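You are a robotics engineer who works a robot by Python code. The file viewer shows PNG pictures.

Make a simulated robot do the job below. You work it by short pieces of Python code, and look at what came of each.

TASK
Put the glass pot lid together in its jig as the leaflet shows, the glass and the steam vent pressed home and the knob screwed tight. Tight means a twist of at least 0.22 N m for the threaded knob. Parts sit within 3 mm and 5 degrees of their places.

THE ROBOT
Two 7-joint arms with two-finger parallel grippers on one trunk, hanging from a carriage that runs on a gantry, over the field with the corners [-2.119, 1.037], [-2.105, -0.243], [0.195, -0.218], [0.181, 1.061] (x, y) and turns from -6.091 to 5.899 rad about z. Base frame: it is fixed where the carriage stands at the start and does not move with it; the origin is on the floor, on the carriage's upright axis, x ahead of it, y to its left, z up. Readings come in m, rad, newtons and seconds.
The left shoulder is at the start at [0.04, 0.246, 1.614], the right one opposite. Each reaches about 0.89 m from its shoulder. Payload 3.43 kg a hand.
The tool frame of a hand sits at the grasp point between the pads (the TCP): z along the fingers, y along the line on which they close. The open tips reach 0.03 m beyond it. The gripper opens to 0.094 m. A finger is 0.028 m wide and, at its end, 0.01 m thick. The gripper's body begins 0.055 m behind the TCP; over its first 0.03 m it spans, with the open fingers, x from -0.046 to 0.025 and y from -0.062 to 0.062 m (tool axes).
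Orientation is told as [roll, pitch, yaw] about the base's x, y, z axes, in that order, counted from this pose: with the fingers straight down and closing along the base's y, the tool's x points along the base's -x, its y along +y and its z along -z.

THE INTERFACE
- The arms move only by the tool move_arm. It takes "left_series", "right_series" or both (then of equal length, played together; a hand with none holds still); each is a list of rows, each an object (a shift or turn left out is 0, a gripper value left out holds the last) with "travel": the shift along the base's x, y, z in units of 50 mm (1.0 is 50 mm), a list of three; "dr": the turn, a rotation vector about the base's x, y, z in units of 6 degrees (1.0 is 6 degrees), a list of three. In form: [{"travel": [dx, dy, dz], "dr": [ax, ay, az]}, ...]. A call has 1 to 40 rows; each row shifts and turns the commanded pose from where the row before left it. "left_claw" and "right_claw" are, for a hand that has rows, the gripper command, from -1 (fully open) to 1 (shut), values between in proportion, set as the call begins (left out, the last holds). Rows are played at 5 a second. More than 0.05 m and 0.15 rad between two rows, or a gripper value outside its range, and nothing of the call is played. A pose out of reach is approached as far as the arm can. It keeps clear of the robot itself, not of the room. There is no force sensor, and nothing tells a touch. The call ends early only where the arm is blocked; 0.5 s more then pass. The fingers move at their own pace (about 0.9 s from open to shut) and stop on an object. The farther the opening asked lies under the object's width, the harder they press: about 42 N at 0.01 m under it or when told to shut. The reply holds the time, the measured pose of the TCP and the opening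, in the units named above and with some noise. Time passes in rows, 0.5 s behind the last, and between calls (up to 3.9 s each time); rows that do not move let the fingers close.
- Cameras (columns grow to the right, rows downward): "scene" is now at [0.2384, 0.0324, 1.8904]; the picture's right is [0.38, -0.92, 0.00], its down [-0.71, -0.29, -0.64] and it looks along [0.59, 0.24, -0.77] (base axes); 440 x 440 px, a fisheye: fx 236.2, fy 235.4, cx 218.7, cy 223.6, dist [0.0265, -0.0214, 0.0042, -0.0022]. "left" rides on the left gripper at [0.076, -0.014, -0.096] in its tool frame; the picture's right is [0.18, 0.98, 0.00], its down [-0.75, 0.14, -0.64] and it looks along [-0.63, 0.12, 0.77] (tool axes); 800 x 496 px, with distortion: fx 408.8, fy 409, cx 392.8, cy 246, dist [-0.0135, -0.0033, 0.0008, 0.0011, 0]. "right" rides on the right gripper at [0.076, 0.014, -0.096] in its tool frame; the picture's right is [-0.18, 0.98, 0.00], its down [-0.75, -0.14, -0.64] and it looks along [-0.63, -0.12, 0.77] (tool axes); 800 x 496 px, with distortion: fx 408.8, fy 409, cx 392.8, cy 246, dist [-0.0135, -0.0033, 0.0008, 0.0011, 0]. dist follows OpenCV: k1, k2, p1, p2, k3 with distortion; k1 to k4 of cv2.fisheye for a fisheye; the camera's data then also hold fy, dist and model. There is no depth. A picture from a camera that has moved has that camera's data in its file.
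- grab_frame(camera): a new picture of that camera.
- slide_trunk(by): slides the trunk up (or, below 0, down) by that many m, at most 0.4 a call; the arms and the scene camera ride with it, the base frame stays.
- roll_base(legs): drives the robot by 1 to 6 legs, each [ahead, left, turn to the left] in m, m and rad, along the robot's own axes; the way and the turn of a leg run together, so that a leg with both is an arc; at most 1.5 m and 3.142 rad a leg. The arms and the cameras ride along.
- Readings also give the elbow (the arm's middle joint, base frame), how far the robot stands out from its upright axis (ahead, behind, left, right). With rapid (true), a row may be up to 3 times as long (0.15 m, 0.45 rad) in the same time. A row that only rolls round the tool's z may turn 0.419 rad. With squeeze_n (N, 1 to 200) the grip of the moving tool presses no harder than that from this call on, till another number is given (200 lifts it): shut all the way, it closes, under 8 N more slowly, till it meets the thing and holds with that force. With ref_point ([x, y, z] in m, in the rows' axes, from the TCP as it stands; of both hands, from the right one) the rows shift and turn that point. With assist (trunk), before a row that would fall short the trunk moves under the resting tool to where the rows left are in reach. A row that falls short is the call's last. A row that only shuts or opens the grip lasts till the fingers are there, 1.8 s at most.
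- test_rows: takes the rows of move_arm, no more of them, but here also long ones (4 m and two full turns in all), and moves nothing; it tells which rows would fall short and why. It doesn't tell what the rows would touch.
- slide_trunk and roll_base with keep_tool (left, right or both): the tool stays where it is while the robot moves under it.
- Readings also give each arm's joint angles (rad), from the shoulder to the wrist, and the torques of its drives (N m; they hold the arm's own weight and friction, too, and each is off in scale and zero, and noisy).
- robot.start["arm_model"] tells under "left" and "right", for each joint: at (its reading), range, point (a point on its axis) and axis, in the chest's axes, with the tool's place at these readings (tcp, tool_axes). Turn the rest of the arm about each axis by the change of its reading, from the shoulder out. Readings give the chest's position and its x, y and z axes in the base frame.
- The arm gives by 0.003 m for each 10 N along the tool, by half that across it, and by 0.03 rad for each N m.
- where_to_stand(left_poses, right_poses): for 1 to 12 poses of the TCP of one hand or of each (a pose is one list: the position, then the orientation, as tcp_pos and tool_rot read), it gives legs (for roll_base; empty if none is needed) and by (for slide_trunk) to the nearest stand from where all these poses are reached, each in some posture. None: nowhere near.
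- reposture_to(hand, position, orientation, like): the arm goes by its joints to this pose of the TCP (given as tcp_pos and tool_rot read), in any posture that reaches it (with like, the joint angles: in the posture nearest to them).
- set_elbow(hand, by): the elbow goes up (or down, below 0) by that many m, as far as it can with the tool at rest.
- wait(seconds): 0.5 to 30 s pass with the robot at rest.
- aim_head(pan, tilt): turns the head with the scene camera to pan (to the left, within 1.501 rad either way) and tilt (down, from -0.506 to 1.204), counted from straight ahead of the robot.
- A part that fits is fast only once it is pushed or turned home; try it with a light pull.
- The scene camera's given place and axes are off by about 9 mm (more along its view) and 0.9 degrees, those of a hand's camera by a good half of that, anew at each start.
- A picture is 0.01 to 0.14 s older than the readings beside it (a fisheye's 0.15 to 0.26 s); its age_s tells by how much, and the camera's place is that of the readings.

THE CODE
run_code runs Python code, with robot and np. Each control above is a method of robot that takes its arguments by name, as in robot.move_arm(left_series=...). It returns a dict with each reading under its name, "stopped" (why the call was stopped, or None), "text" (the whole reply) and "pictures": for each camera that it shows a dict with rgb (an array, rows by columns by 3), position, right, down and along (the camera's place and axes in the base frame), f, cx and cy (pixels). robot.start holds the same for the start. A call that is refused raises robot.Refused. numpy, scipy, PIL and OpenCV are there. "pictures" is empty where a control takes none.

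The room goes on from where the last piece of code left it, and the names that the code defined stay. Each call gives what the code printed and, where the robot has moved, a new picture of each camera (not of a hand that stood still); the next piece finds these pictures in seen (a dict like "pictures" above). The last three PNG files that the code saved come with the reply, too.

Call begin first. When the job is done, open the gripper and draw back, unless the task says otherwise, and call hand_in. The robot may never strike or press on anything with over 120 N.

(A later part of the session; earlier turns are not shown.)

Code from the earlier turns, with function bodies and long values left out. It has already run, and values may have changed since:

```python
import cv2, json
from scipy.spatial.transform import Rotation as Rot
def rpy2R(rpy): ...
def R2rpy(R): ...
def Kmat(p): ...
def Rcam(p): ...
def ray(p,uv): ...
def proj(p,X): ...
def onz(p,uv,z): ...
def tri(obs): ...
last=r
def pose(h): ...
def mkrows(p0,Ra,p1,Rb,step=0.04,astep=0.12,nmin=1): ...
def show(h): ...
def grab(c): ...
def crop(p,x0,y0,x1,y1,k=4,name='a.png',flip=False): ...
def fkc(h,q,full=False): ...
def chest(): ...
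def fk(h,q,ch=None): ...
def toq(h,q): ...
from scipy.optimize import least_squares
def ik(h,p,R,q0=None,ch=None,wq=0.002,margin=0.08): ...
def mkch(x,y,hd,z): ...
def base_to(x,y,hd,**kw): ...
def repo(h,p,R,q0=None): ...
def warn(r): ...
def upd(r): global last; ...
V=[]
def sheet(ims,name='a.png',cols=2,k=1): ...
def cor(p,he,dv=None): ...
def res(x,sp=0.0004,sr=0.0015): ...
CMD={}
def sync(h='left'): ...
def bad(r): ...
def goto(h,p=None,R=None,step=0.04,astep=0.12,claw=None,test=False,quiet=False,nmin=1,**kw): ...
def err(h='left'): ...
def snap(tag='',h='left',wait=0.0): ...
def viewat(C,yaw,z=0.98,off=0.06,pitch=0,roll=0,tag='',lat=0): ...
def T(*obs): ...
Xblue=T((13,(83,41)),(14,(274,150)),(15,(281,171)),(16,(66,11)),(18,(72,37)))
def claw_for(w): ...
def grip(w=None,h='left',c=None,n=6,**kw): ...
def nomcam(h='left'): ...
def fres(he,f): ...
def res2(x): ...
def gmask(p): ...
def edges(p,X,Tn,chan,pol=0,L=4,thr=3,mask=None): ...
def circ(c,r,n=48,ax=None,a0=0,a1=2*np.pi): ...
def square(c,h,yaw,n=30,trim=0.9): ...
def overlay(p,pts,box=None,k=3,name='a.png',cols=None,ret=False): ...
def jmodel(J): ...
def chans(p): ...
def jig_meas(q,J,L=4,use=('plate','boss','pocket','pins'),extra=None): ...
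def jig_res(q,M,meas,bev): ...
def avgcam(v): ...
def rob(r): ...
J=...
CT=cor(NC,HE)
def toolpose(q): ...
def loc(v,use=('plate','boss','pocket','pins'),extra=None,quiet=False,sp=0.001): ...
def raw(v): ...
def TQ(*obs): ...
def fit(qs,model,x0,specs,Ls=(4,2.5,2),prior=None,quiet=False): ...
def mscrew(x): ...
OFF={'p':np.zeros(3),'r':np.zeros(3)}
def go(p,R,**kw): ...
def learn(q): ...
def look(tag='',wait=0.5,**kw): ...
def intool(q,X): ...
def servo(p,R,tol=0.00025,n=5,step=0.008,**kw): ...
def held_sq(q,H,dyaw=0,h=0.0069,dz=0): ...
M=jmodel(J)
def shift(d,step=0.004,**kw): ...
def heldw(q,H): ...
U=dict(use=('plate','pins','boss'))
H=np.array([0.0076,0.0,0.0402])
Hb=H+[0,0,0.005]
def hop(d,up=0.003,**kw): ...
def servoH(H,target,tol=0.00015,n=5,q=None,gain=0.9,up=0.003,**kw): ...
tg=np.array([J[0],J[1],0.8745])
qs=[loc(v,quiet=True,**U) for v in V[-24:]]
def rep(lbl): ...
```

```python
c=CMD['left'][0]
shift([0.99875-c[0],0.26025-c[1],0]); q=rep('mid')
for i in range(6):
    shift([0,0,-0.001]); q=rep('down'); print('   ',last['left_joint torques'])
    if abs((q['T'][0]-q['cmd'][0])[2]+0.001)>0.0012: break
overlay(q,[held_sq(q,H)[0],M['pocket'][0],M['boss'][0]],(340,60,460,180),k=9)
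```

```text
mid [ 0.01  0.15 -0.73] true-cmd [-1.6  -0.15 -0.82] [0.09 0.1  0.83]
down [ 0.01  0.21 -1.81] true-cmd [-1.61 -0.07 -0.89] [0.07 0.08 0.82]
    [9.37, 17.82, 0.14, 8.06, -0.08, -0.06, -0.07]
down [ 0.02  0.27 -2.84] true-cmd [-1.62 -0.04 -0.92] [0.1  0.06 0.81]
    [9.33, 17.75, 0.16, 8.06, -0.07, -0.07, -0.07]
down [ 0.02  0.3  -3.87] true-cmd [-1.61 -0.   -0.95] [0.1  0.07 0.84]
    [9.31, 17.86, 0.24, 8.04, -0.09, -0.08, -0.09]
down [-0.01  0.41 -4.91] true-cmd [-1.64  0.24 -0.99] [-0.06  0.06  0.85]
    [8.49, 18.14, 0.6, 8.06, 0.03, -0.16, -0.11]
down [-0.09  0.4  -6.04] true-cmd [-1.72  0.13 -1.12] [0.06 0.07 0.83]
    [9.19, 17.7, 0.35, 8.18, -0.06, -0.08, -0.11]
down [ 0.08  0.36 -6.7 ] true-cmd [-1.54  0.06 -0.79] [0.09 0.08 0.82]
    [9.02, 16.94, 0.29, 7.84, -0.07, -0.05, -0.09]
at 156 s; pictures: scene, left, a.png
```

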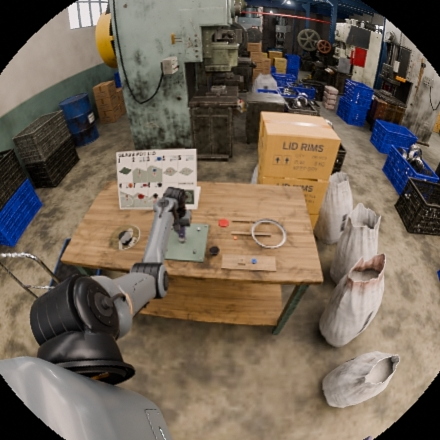

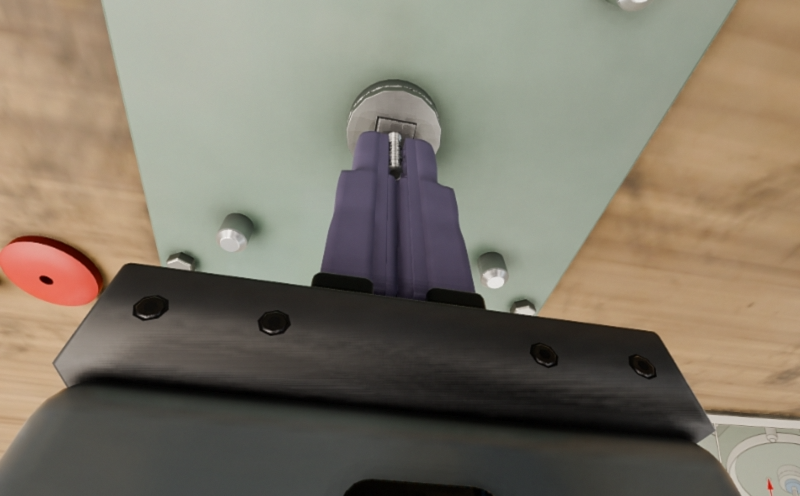

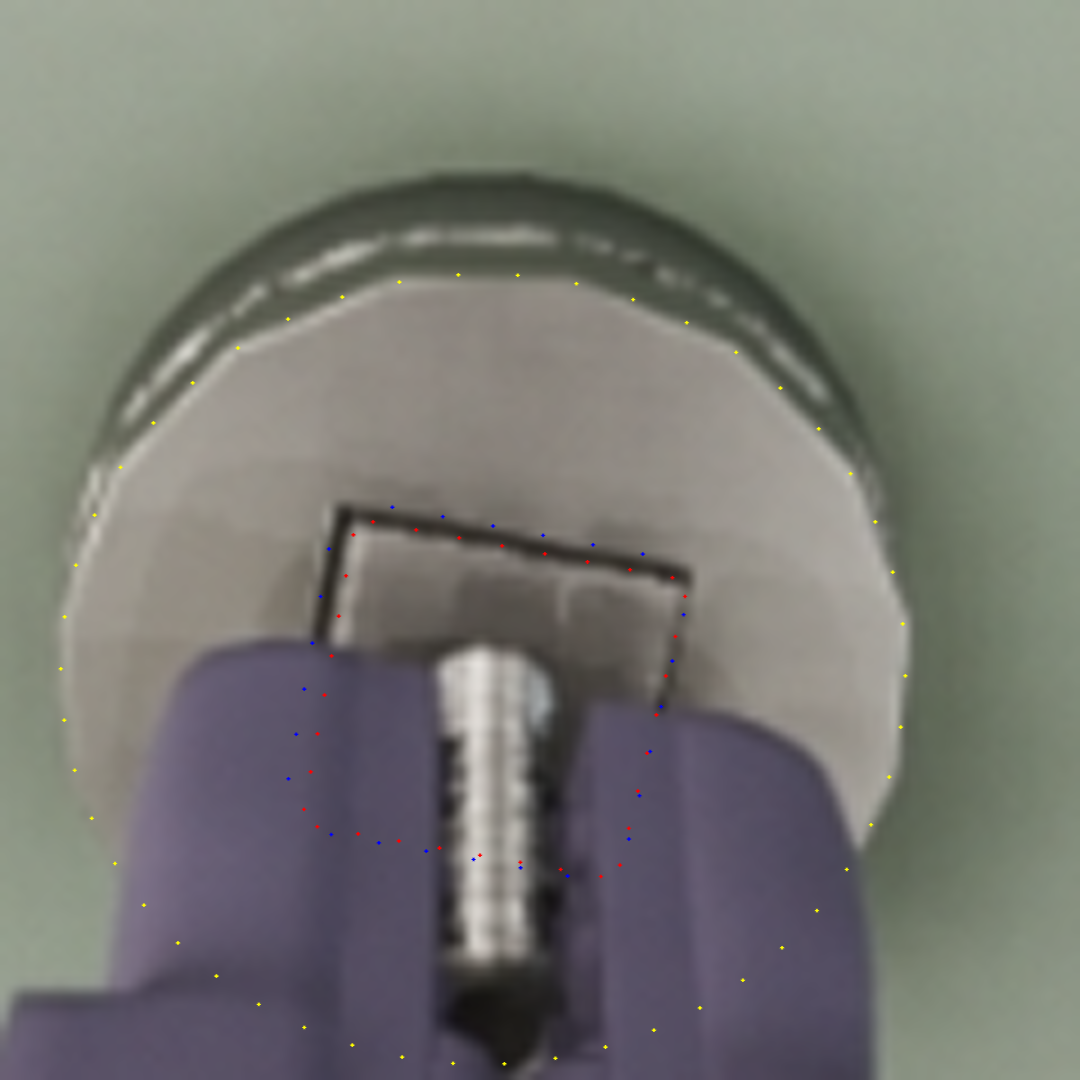

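```python
shift([0,0,-0.001]); q=rep('down'); print('   ',last['left_joint torques'])
shift([0,0,0.001])
grip(0.02,n=5)
shift([0,0,0.03],step=0.01)
go([0.95,0.26,0.96],[0,-0.15,0],claw=-1)
qa=look()
S=fit([qa],mscrew,[J[0],J[1],0.8725,0.0069,J[3],0.8992,0.0019],dict(head=('I',-1,6,None),tip=('I',-1,5,None)),Ls=(2,1.5),prior=[.001,.001,.001,1e-4,.05,.001,1e-4])
m=mscrew(S); c=proj(qa,[J[0],J[1],0.88]).astype(int)
overlay(qa,[m['head'][0],m['tip'][0]],(c[0]-60,max(c[1]-60,0),c[0]+60,c[1]+60),k=8)
```

```text
down [ 0.14  0.4  -6.73] true-cmd [-1.44  0.21  0.17] [-0.03  0.14  0.85]
    [8.11, 17.26, 0.61, 7.4, 0.02, 0.01, -0.12]
width 0.0199
left cmd [0.9514 0.2598 0.9598] [ 0.0047 -0.1473  0.0019] | read-cmd mm [-0.6  1.2 -0.7] mrad [-6. -1. -2.] w 0.0939 q [0.208, 0.311, 1.189, 1.503, -0.37, -1.73, 0.208]
loc d [-0.4  0.2  0.2  0.3 -0.1  0.9] n [72, 0, 30, 0, 38] rms 0.24 TCP [0.9498 0.2607 0.9591] [ 0.0007 -0.1475  0.0003]
fit [0.99   0.2602 0.8725 0.0068 0.0162 0.899  0.0019] sd [ 0.47  0.07  0.65  0.05 14.02  0.56  0.06] n 39 rms 0.43
at 162 s; pictures: scene, left, a.png
```

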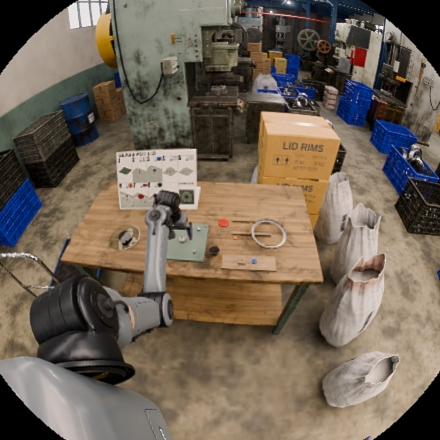

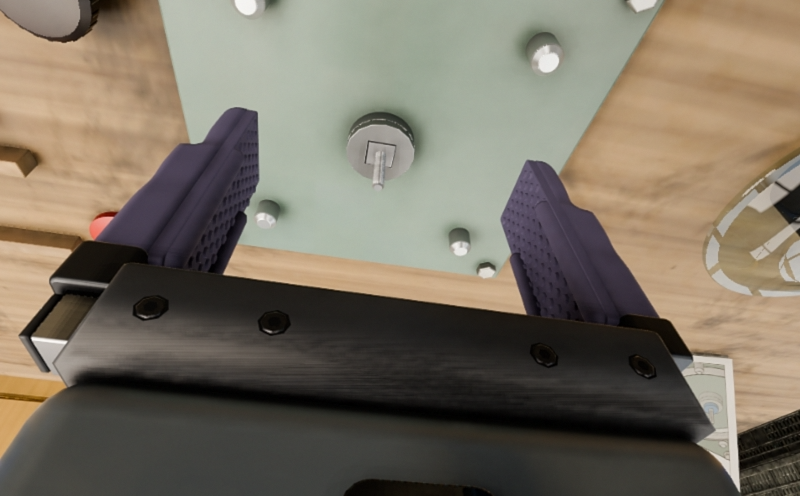

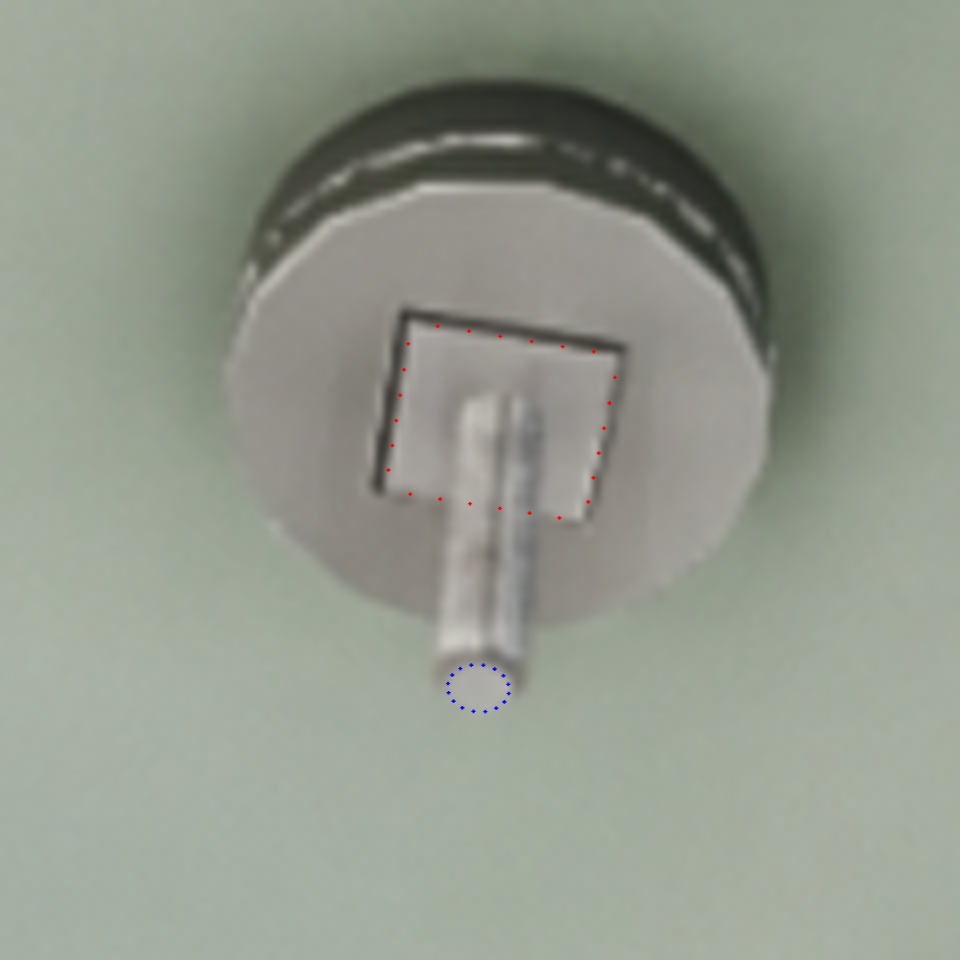

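```python
SCR=np.array([0.9899,0.2602,0.8992])
go([0.93,0.1,0.96],[0,-0.15,0.3])
go([0.875,-0.065,0.94],[0,-0.1,0.5]); B=[raw(snap('blue',wait=0.5))]
go([0.895,-0.085,0.935],[0,0,1.3]); B.append(raw(snap('blue',wait=0.5)))
go([0.90,-0.055,0.92],[0,0,0.8]); B.append(raw(snap('blue',wait=0.5)))
def mw(x): return dict(o=circ(x[:3],x[3],40),i=circ(x[:3],x[4],16))
ims=[]
for qq in B+[raw(V[15])]:
    c=proj(qq,Xblue).astype(int); c[1]=max(c[1],55)
    ims.append(overlay(qq,[circ(Xblue,0.011)[0]],(c[0]-55,c[1]-55,c[0]+55,c[1]+55),k=6,ret=True))
sheet(ims,cols=2)
```

```text
left cmd [0.9317 0.0991 0.9607] [ 0.0038 -0.151   0.3016] | read-cmd mm [-2.  -0.6 -2.4] mrad [-1. -3. -4.] w 0.0939 q [0.223, 0.29, 0.707, 1.513, -0.108, -1.749, 0.712]
left cmd [ 0.8767 -0.0659  0.9407] [ 0.0035 -0.1017  0.5018] | read-cmd mm [-2.4  0.9  0.7] mrad [ 1. -7. -0.] w 0.0939 q [0.379, 0.257, 0.3, 1.342, 0.091, -1.744, 1.098]
left cmd [ 0.8967 -0.0859  0.9357] [ 0.0012 -0.0037  1.3021] | read-cmd mm [-1.4  1.2  0.6] mrad [ 0. -4. -5.] w 0.0939 q [0.538, 0.255, 0.288, 1.105, 0.438, -1.703, 1.543]
left cmd [ 0.9017 -0.0559  0.9207] [ 0.0029 -0.0027  0.8021] | read-cmd mm [ 0.3 -0.9  0.6] mrad [-1. -7. -7.] w 0.0939 q [0.471, 0.253, 0.401, 1.157, 0.202, -1.684, 1.18]
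at 170 s; pictures: scene, left, a.png
```

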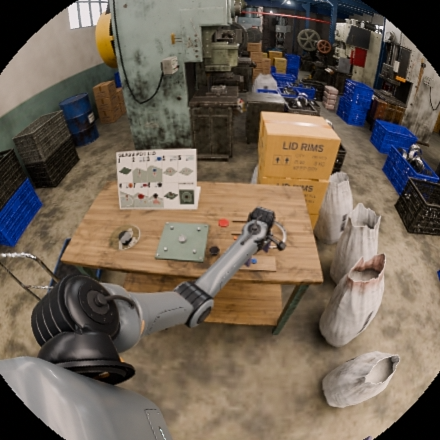

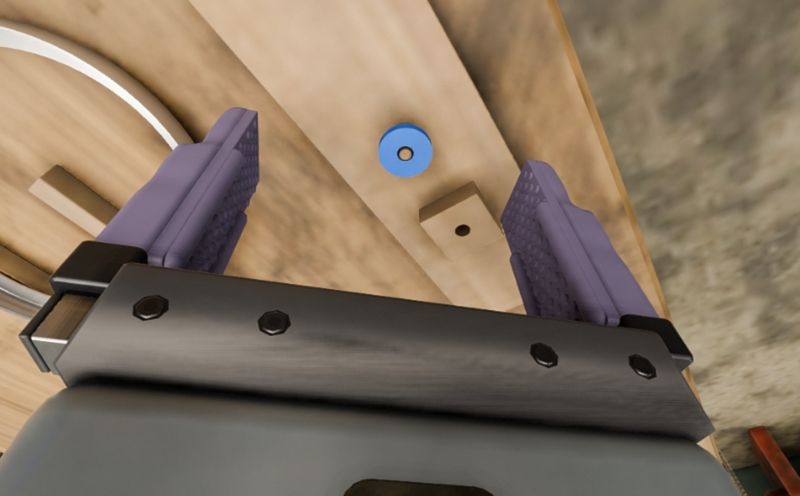

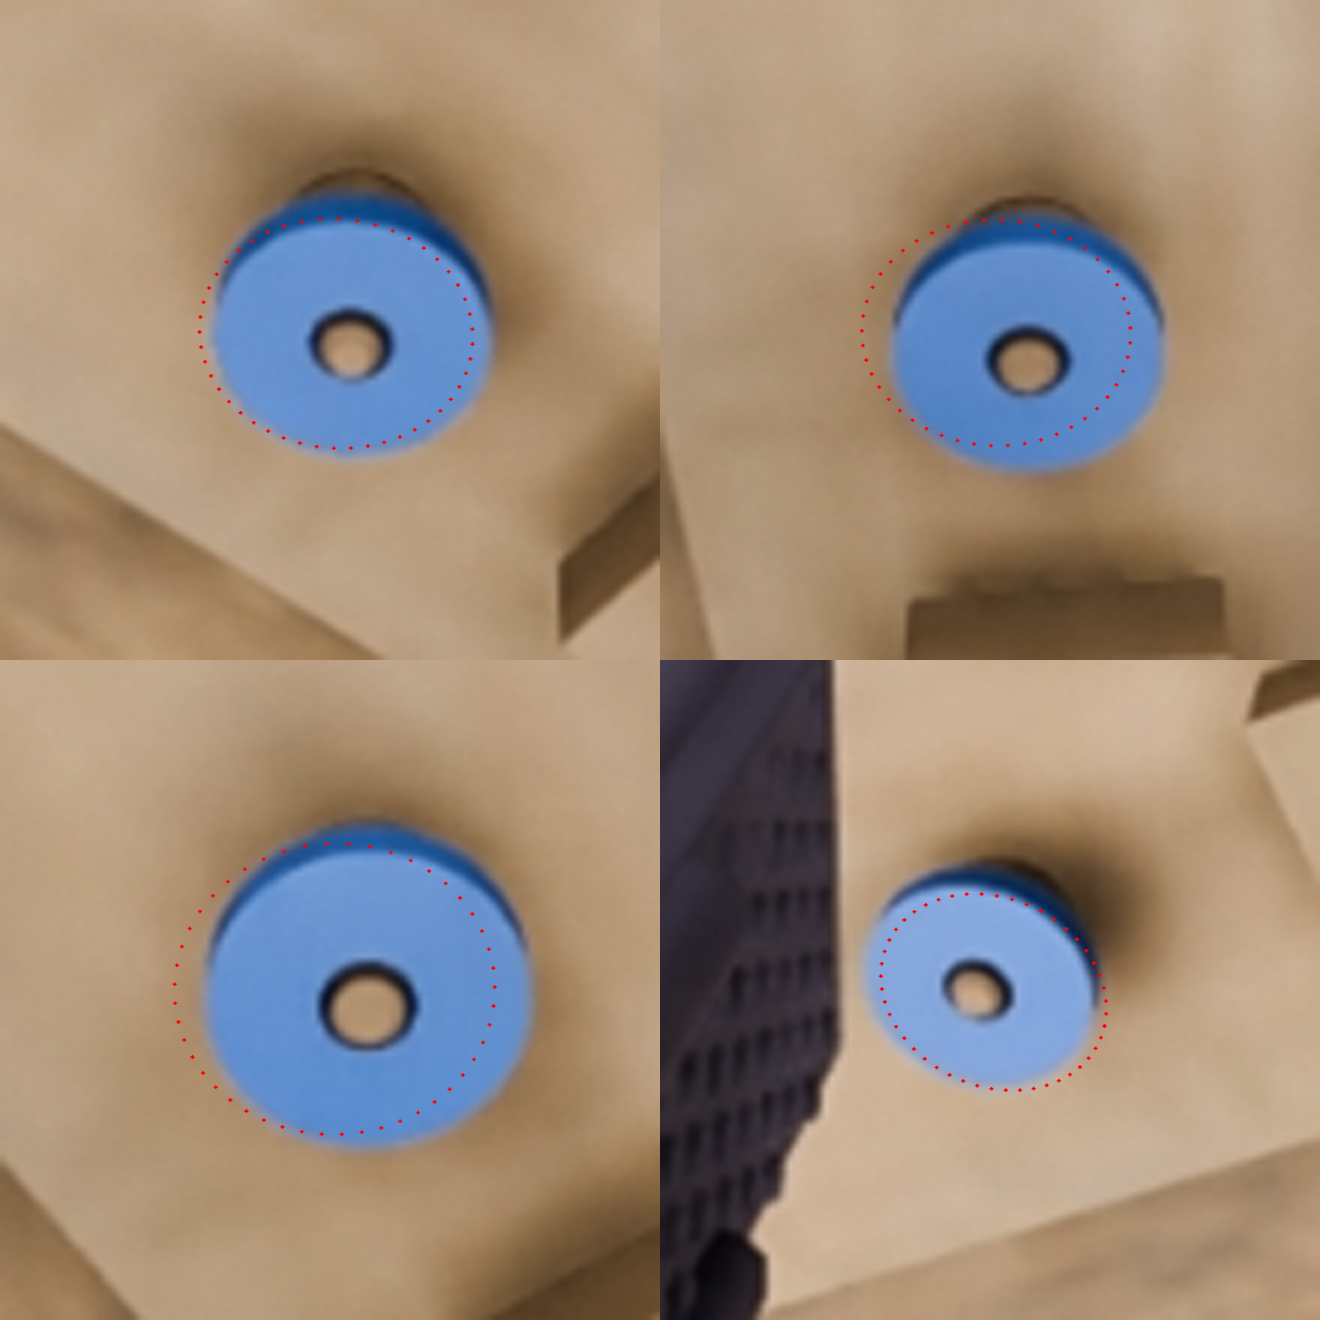

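```python
def pert(q,d):
    r=cor(q,np.zeros(6),d); r['T']=toolpose(r); return r
def fit2(qs,model,x0,specs,Ls=(6,3,2),prior=None,sp=0.0005,sr=0.0008,quiet=False):
    nx=len(x0); x=np.r_[x0,np.zeros(6*len(qs))].astype(float)
    chs=[chans(q) for q in qs]; mk=[q['mask'] if 'mask' in q else gmask(q) for q in qs]
    for L in Ls:
        M=model(x[:nx]); ms=[]
        for j,q0 in enumerate(qs):
            q=pert(q0,x[nx+6*j:nx+6*j+6])
            for k,(c,pol,thr,sel) in specs.items():
                X,Tn=M[k]; ch=chs[j][c] if isinstance(c,str) else c(chs[j]); i,u,n=edges(q,X,Tn,ch,pol,L,thr,mk[j])
                if sel is not None and len(i):
                    dv_=q['position']-X; dv_[:,2]=0; dv_/=np.linalg.norm(dv_,axis=1)[:,None]
                    kk=sel((dv_*Tn[1]).sum(1))[i]; i,u,n=i[kk],u[kk],n[kk]
                if len(i): ms.append((j,k,i,u,n))
        def f(x):
            M=model(x[:nx]); d=x[nx:].reshape(-1,6); qq=[cor(q,np.zeros(6),dd) for q,dd in zip(qs,d)]
            r=[0.6*rob(((proj(qq[j],M[k][0][i]).reshape(-1,2)-u)*n).sum(1)/0.3) for j,k,i,u,n in ms]
            if prior is not None: r.append((x[:nx]-np.array(x0))/np.array(prior))
            return np.concatenate(r+[(d[:,:3]/sp).ravel(),(d[:,3:]/sr).ravel()])
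        o=least_squares(f,x,x_scale=0.001,max_nfev=25); x=o.x
    if not quiet:
        with np.printoptions(precision=5): print('fit',x[:nx],'sd',(np.sqrt(np.diag(np.linalg.pinv(o.jac.T@o.jac)))*1000)[:nx].round(2),'n',len(o.fun),'rms %.2f'%np.sqrt(np.mean(o.fun**2)))
    return x[:nx],[pert(q,x[nx+6*j:nx+6*j+6]) for j,q in enumerate(qs)]
def nomask(q):
    m=np.zeros(q['rgb'].shape[:2],np.uint8)
    cv2.fillPoly(m,[np.array([(0,495),(0,440),(15,330),(50,275),(85,235),(150,245),(400,280),(640,305),(695,345),(720,430),(770,495)],np.int32)],1)
    q['mask']=m>0; return q
Bs=[nomask(q_) for q_ in B+[raw(V[15]),raw(V[13])]]
X0,e=tri([(B[0],proj(B[0],Xblue).astype(int)+np.array([3.2,1.2])),(B[1],proj(B[1],Xblue).astype(int)+np.array([6,4.2])),(B[2],(405,153.5)),(Bs[3],(281.5,170.5))]); print(X0,e)
def mw(x): return dict(o=circ(x[:3],x[3],40),o2=circ(x[:3],x[3],40),i=circ(x[:3],x[4],16),b=circ([x[0],x[1],x[2]-x[5]],x[3],40))
WS=dict(o=('RB',1,8,lambda c:c<0.0),o2=('G',-1,6,lambda c:c>0.4),i=('B',1,8,None),b=('RB',1,8,lambda c:c>0.5))
W,Bq=fit2(Bs,mw,[*X0,0.011,0.0033,0.004],WS,Ls=(4,2.5,1.5))
ims=[]
for qq in Bq[:4]:
    c=proj(qq,W[:3]).astype(int); c[1]=max(c[1],40); m=mw(W)
    ims.append(overlay(qq,[m['o'][0],m['i'][0],m['b'][0]],(c[0]-40,c[1]-40,c[0]+40,c[1]+40),k=6,ret=True))
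sheet(ims,cols=2)
```

```text
[ 0.8981 -0.0513  0.8735] [array([0.7, 0.5]), array([-0.4,  0.2]), array([-0.2, -1. ]), array([-0.2, -0. ])]
fit [ 0.89807 -0.05124  0.87342  0.011    0.0033   0.0039 ] sd [0.28 0.26 0.47 0.03 0.03 0.09] n 347 rms 0.29
at 170 s; pictures: a.png
```

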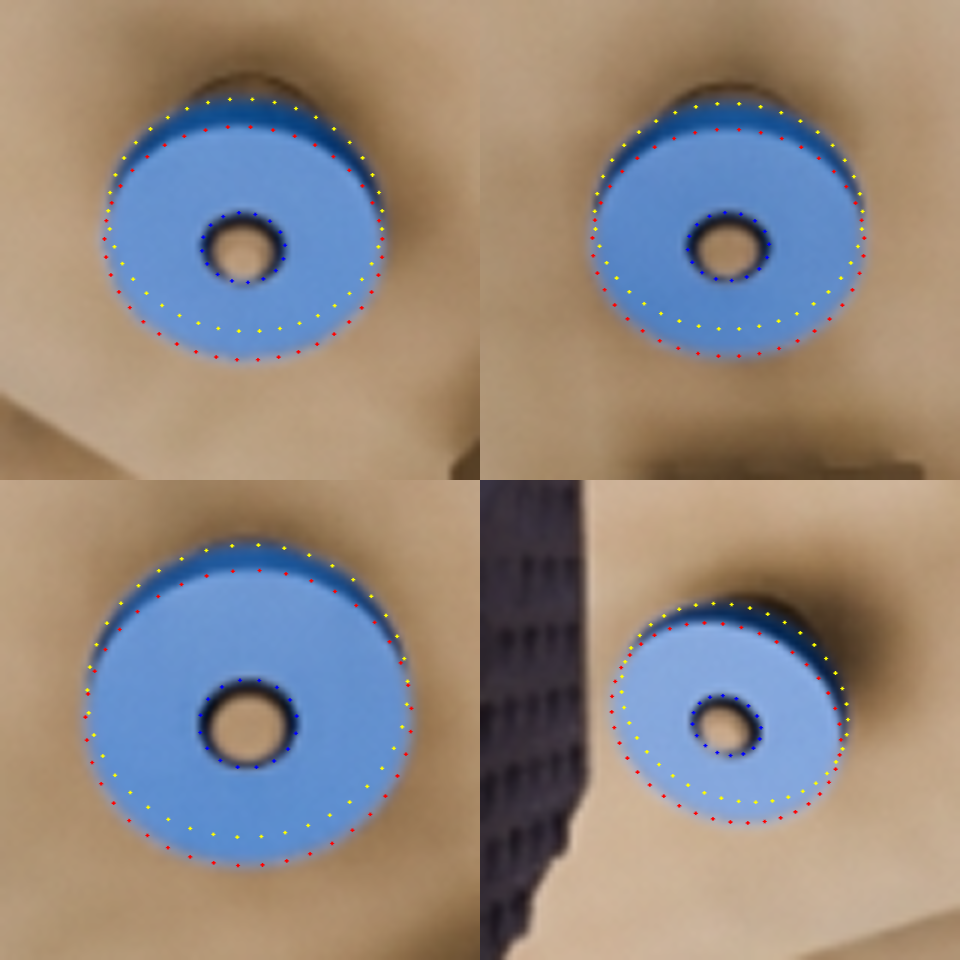

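```python
def lookm(model,x,specs,Ls=(8,3,1.5),mask=None,wait=0.5):
    q=raw(snap('m',wait=wait))
    if mask=='none': nomask(q)
    _,(q,)=fit2([q],model,x,specs,Ls=Ls,prior=[1e-5]*len(x),sp=0.001,sr=0.001,quiet=True); learn_p(q); return q
def learn_p(q): OFF['p']=q['cmd'][0]-q['T'][0]
OFF['r']=np.array([0.0025,0.004,0.003])
yw=0.8; Rw=rpy2R([0,0,yw]); Gw=W[:3]+[0.002*np.cos(yw),0.002*np.sin(yw),0.0255]
learn_p(Bq[2])
go(Gw+[0,0,0.010],Rw,claw=claw_for(0.036),step=0.01)
q=lookm(mw,W,WS,mask='none'); print(intool(q,W[:3]),R2rpy(q['T'][1]))
if np.abs(intool(q,W[:3])[1])<0.003:
    go(Gw,Rw,step=0.005)
    q=lookm(mw,W,WS,mask='none'); print(intool(q,W[:3]),R2rpy(q['T'][1]))
m=mw(W); overlay(q,[m['o'][0],m['i'][0],m['b'][0]],(300,70,500,230),k=5)
```

```text
left cmd [ 0.8999 -0.049   0.909 ] [0.0046 0.001  0.803 ] | read-cmd mm [-1.7  1.  -0.1] mrad [-1. -3. -6.] w 0.0697 q [0.456, 0.248, 0.424, 1.15, 0.201, -1.667, 1.168]
[ 0.0028 -0.0006  0.0353] [0.0023 0.0004 0.7979]
left cmd [ 0.8997 -0.05    0.8992] [0.0046 0.001  0.803 ] | read-cmd mm [-1.4 -0.1 -1.2] mrad [ 0. -1. -6.] w 0.0405 q [0.459, 0.244, 0.426, 1.117, 0.201, -1.637, 1.166]
[ 0.0012 -0.0005  0.0243] [0.0036 0.0006 0.7977]
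at 174 s; pictures: scene, left, a.png
```

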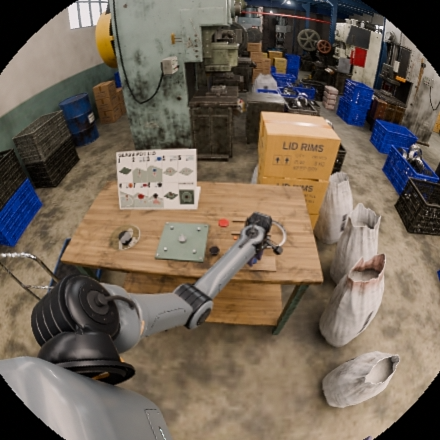

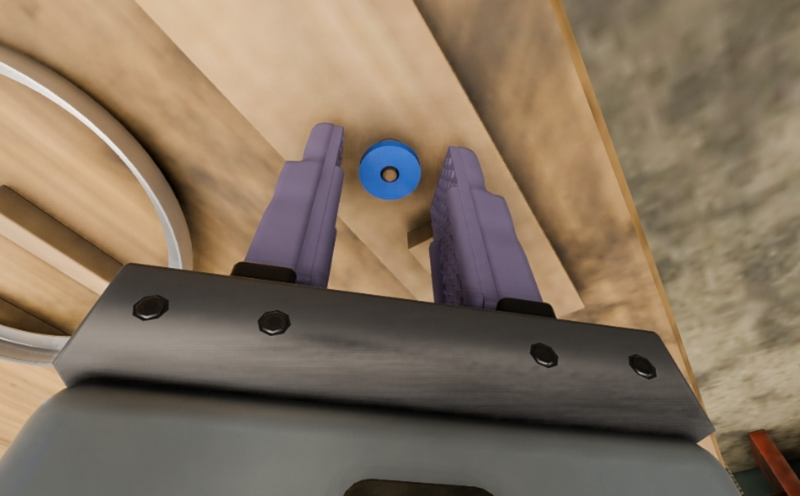

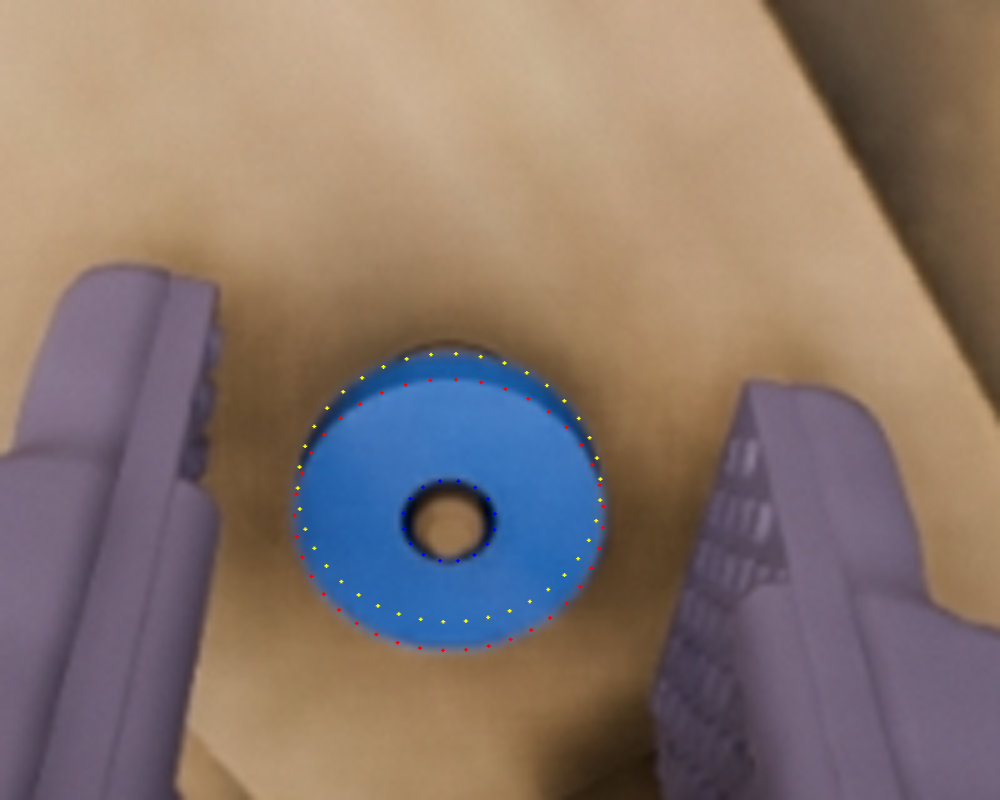

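```python
Hw0=intool(q,W[:3])
grip(c=1,n=10,squeeze_n=15)
shift([0,0,0.012],step=0.003)
shift([0,0,0.03],step=0.01)
def tcam(v):
    q=dict(v); q.update({k:CT[k] for k in('position','right','down','along')}); q['T']=(np.zeros(3),np.eye(3)); return q
def mwh(x):
    ax=Rot.from_rotvec([x[3],x[4],0]).as_matrix()@np.diag([1.,-1,-1]); c=np.array(x[:3])
    return dict(o=circ(c,W[3],40,ax),o2=circ(c,W[3],40,ax),i=circ(c,W[4],16,ax),b=circ(c-ax[:,2]*W[5],W[3],40,ax))
v=snap('held',wait=0.5); qt=nomask(tcam(v))
WH=dict(o=('RB',1,8,lambda c:c<-0.5),o2=('G',-1,6,lambda c:c>0.5),b=('RB',1,8,lambda c:c>0.5))
hw,_=fit2([qt],mwh,[Hw0[0],0,Hw0[2],0,0],dict(WH,i=('RB',-1,8,lambda c:c>-0.3)),prior=[.002,.001,.0004,.01,.03],sp=1e-6,sr=1e-6,Ls=(4,2,1.5))
m=mwh(hw); overlay(qt,[m['o'][0],m['i'][0],m['b'][0]],(330,110,460,230),k=8); print(last['left_grip_width'],Hw0)
```

```text
width 0.0213
fit [ 0.00099 -0.00007  0.02457  0.00011  0.00242] sd [ 0.2   0.08  0.37  8.73 12.16] n 50 rms 0.49
0.0213 [ 0.0012 -0.0005  0.0243]
at 181 s; pictures: scene, left, a.png
```

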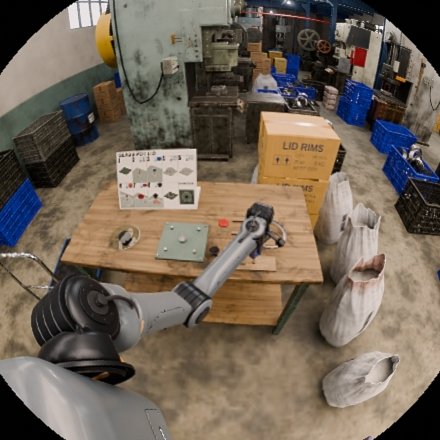

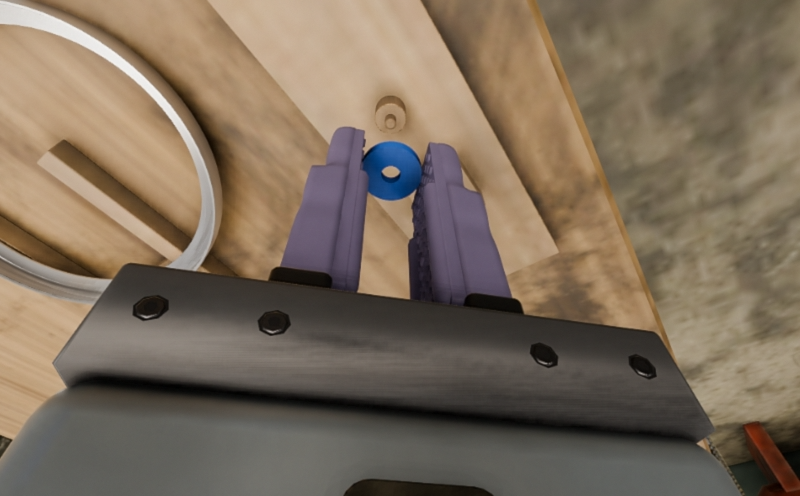

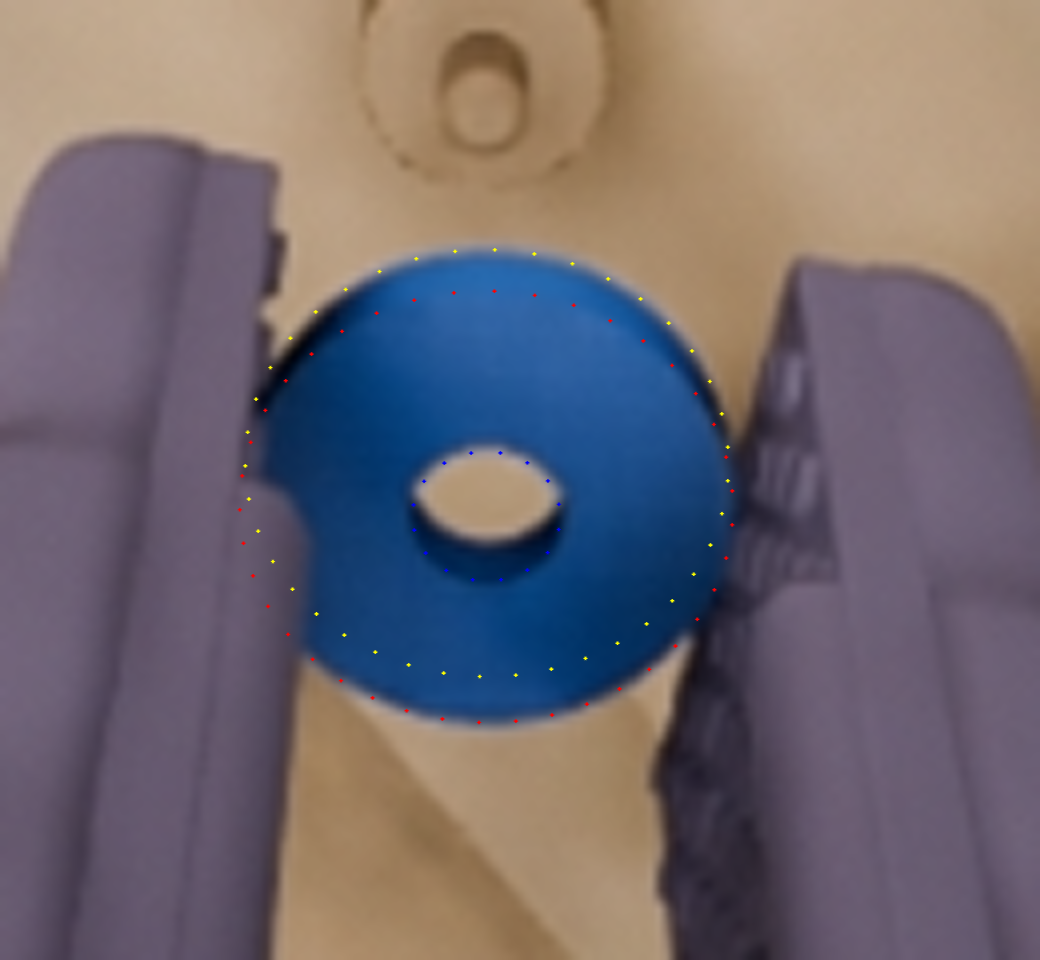

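```python
Hw=np.array([hw[0],hw[1],hw[2]+0.004])
go([0.93,0.08,0.95],[0,-0.05,0.5])
R_=rpy2R([0,0,0.2]); go(SCR+[0,0,0.015]-R_@Hw,R_)
U2=dict(use=('plate','pins'))
q=look(**U2)
def align(H,target,q,tol=0.0005,n=5,**kw):
    target=np.array(target)
    for i in range(n):
        e=heldw(q,H)-target; print(' err mm',(e*1000).round(2),'deg',np.degrees(R2rpy(q['T'][1])).round(2),'true-cmd',((q['T'][0]-q['cmd'][0])*1000).round(2))
        if (np.abs(e[:2]).max()<tol and abs(e[2])<0.0008) or i==n-1: break
        d=-e.copy(); d[np.abs(e)<tol]*=0.5
        shift(d); q=look(quiet=True,**kw)
    return q
q=align(Hw,SCR+[0,0,0.008],q,**U2)
m=mscrew([*SCR[:2],0.8725,0.0069,J[3],SCR[2],0.0019]); overlay(q,[m['head'][0],m['tip'][0]],(330,90,460,220),k=8)
```

```text
left cmd [0.931  0.0801 0.9515] [ 0.0041 -0.0477  0.5028] | read-cmd mm [-1.6 -0.1  1. ] mrad [-6. -1. -8.] w 0.0213 q [0.295, 0.305, 0.675, 1.408, 0.038, -1.796, 0.785]
left cmd [0.9919 0.2606 0.9443] [0.0032 0.0034 0.203 ] | read-cmd mm [-1.2 -0.5  0.8] mrad [-3. -1. -3.] w 0.0213 q [0.284, 0.501, 1.079, 1.161, -0.182, -1.737, 0.293]
loc d [-0.1  0.5 -0.1  0.3  0.2  0.9] n [65, 0, 22] rms 0.20 TCP [0.9893 0.2605 0.9445] [0.0028 0.0021 0.2032]
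 err mm [-1.65  0.1   8.77] deg [ 0.16  0.12 11.64] true-cmd [-2.61 -0.06  0.23]
 err mm [1.21 0.7  0.01] deg [ 0.11  0.13 11.68] true-cmd [-1.4   0.62  0.25]
 err mm [ 0.27 -0.46 -0.12] deg [ 0.16  0.16 11.69] true-cmd [-1.11  0.14  0.12]
at 186 s; pictures: scene, left, a.png
```

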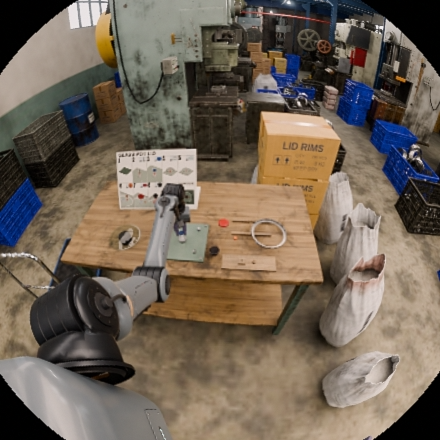

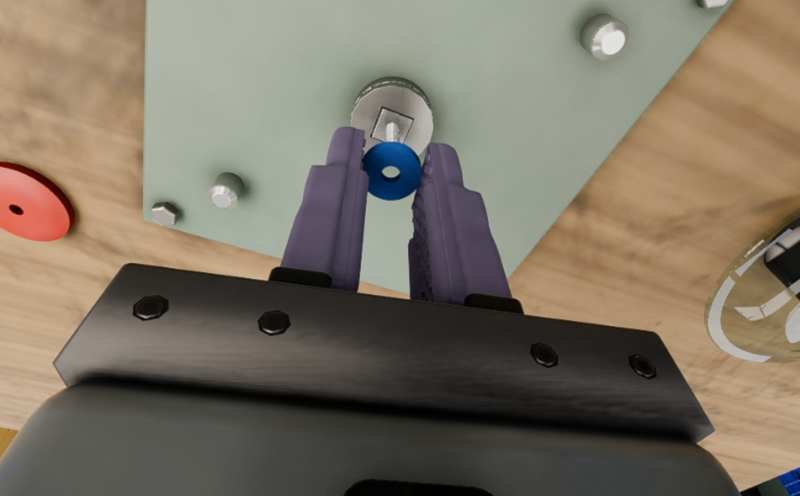

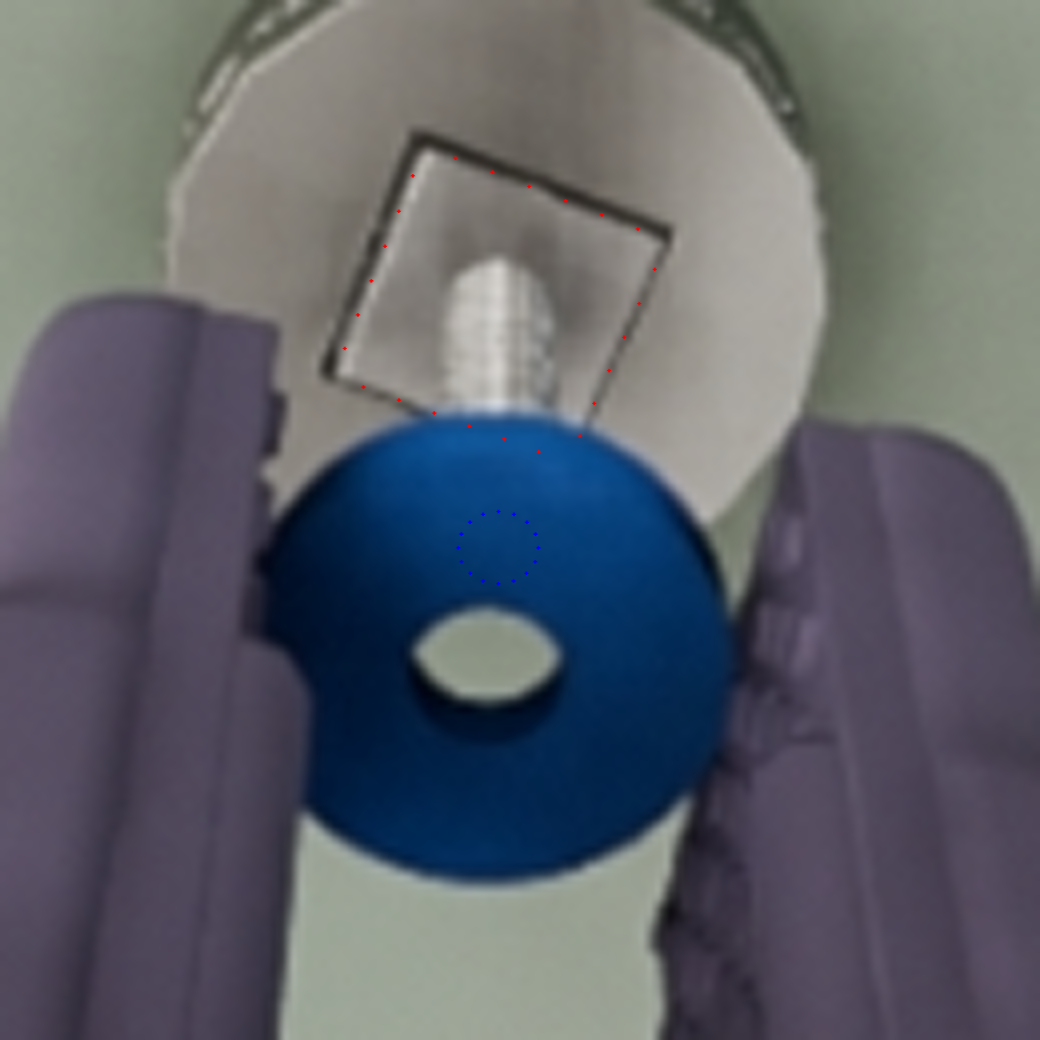

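```python
def tq(): return np.array(last['left_joint torques'])
def wrench(dt,h='left'):
    p,R,pts,axs=fkc(h,last[h+'_joint angles'],True); Cx=chest()[1]
    Jm=np.array([np.r_[np.cross(a,p-c),a] for a,c in zip(axs,pts)])
    # external wrench on the tool: drives hold -J^T w
    sig=np.array([.35,.35,.25,.12,.05,.05,.03])
    A=np.vstack([Jm/sig[:,None],np.diag([0,0,0,1/.3,1/.3,1/.3])]); w=np.linalg.lstsq(A,np.r_[-dt/sig,np.zeros(6)],rcond=None)[0]
    return np.r_[Cx@w[:3],Cx@w[3:]]
def stepdown(H,ref,dz,t0,corr=0.0006,**kw):
    shift([0,0,-dz]); q=look(quiet=True,**kw); e=heldw(q,H)-ref
    print(' e',(e*1000).round(2),'true-cmd',((q['T'][0]-q['cmd'][0])*1000).round(2),'F',wrench(tq()-t0)[:3].round(1)); return q,e
t0=tq()
q=align(Hw,SCR+[0,0,0.002],q,tol=0.0006,**U2); t0=tq()
ims=[q['rgb'][110:220,340:450]]
for i in range(4):
    q,e=stepdown(Hw,SCR,0.0015,t0,**U2); ims.append(q['rgb'][110:220,340:450])
    if wrench(tq()-t0)[2]>3: break
sheet(ims,cols=3,k=4)
```

```text
err mm [ 0.27 -0.46  5.88] deg [ 0.16  0.16 11.69] true-cmd [-1.11  0.14  0.12]
 err mm [0.14 0.14 0.57] deg [ 0.13  0.16 11.69] true-cmd [-1.11  0.52  0.68]
 e [-0.91 -0.07  0.82] true-cmd [-2.17  0.31  0.44] F [-1.3 -0.4  0.3]
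 e [-0.67 -0.08 -0.75] true-cmd [-1.93  0.3   0.37] F [-0.1 -0.4 -0.1]
 e [-0.6  -0.04 -2.4 ] true-cmd [-1.86  0.35  0.22] F [ 0.  -0.  -0.3]
 e [-0.57 -0.07 -4.09] true-cmd [-1.84  0.3   0.03] F [-0.1 -0.2 -0.2]
at 192 s; pictures: scene, left, a.png
```

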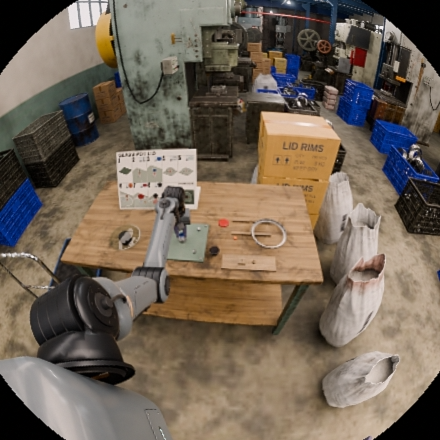

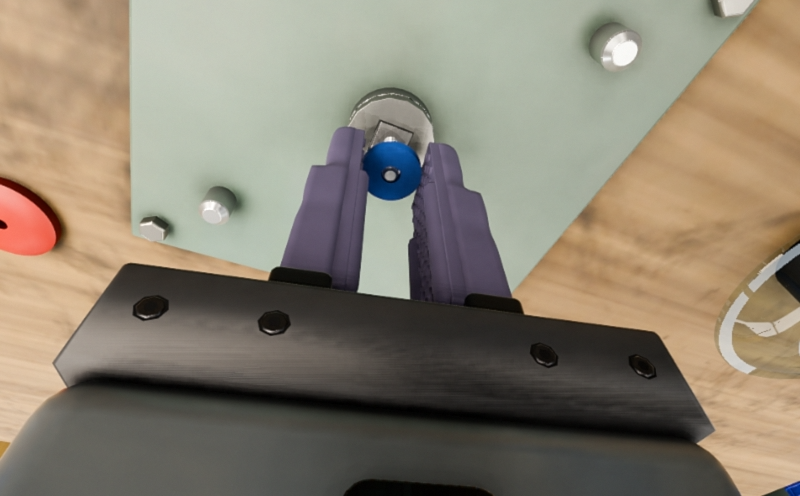

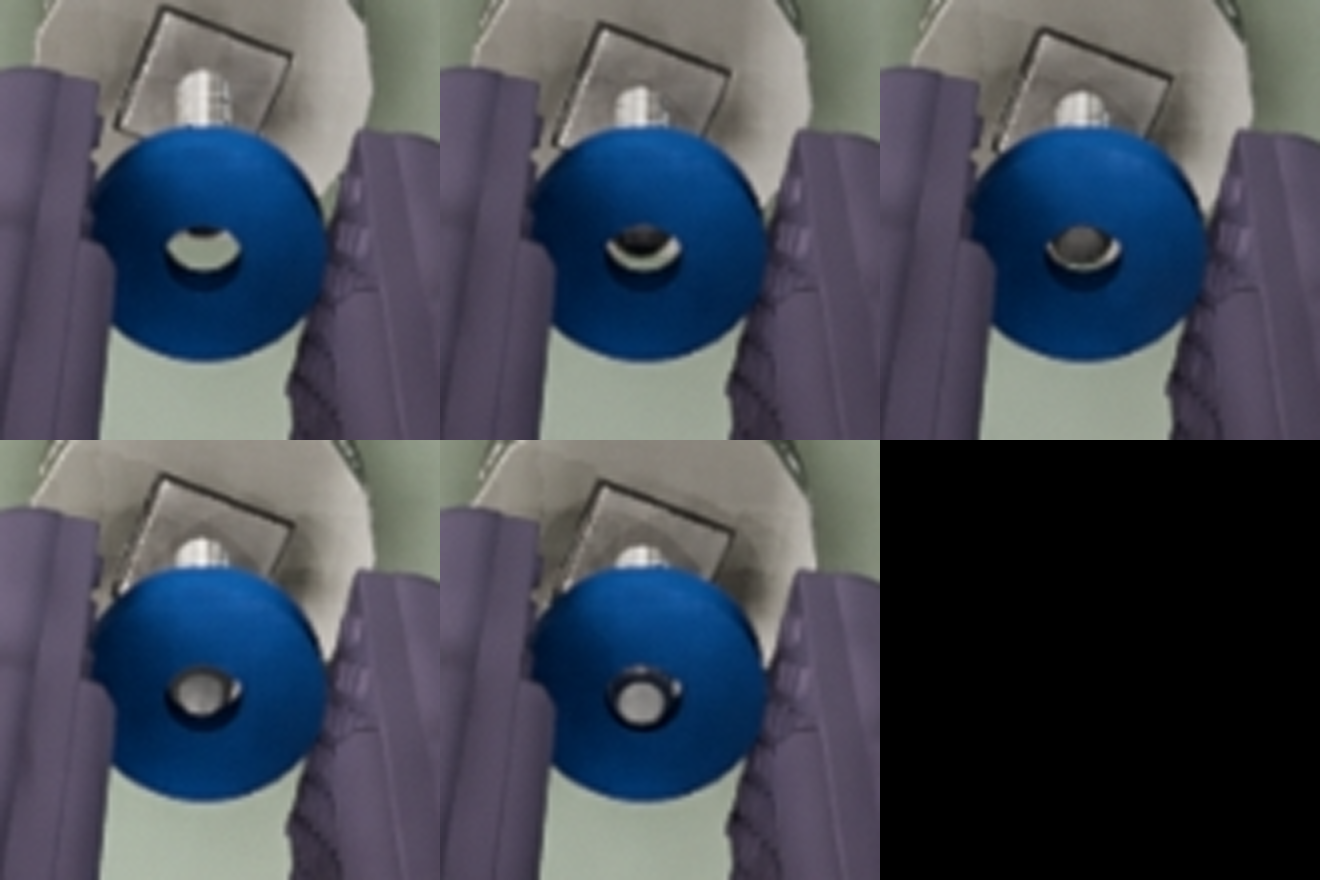

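```python
shift([0.0005,0,0])
for dz in (0.005,0.005,0.005,0.003,0.002):
    q,e=stepdown(Hw,SCR,dz,t0,**U2)
    if wrench(tq()-t0)[2]>4: break
print(q['T'][0][2]-0.03)
grip(0.034,n=6,squeeze_n=200)
shift([0,0,0.04],step=0.01)
go([0.955,0.25,0.955],[0,-0.15,0.2],claw=-1)
qa=look(**U2); nomask(qa)
W2,_=fit2([qa],mw,[*SCR[:2],0.8765,W[3],W[4],W[5]],dict(o=WS['o'],o2=WS['o2'],b=WS['b']),prior=[.001,.001,.001,1e-5,1e-5,1e-5],sp=1e-5,sr=1e-5,Ls=(4,2))
m=mw(W2); c=proj(qa,[J[0],J[1],0.88]).astype(int)
overlay(qa,[m['o'][0],circ(SCR,0.0019,12)[0]],(c[0]-60,max(c[1]-60,0),c[0]+60,c[1]+60),k=8)
```

```text
e [ 0.59 -0.41 -8.15] true-cmd [-1.18 -0.04  0.97] F [-0.2 -0.4 -0.1]
 e [  0.63  -0.42 -13.22] true-cmd [-1.13 -0.04  0.9 ] F [ 0.6 -0.3  0.1]
 e [  0.39  -0.01 -19.1 ] true-cmd [-1.38  0.36  0.02] F [ 0.7 -0.2 -0.1]
 e [  0.24   0.02 -22.52] true-cmd [-1.55  0.42 -0.4 ] F [ 0.3 -0.3 -0. ]
 e [  0.39  -0.11 -24.17] true-cmd [-1.38  0.29 -0.05] F [-0.2 -0.4  1. ]
0.8736045682599343
width 0.0337
left cmd [0.9564 0.2497 0.955 ] [ 0.0015 -0.1486  0.1988] | read-cmd mm [-2.7 -0.4 -0.5] mrad [-4. -4. -5.] w 0.0942 q [0.171, 0.323, 1.079, 1.494, -0.171, -1.709, 0.312]
loc d [-0.6  0.2 -0.1  0.7  1.5 -0.2] n [63, 0, 25] rms 0.20 TCP [0.9538 0.2494 0.9553] [-0.0009 -0.1521  0.1957]
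fit [0.99042 0.26035 0.87646 0.011   0.0033  0.0039 ] sd [0.39 0.14 0.55 0.01 0.01 0.01] n 56 rms 0.32
at 203 s; pictures: scene, left, a.png
```

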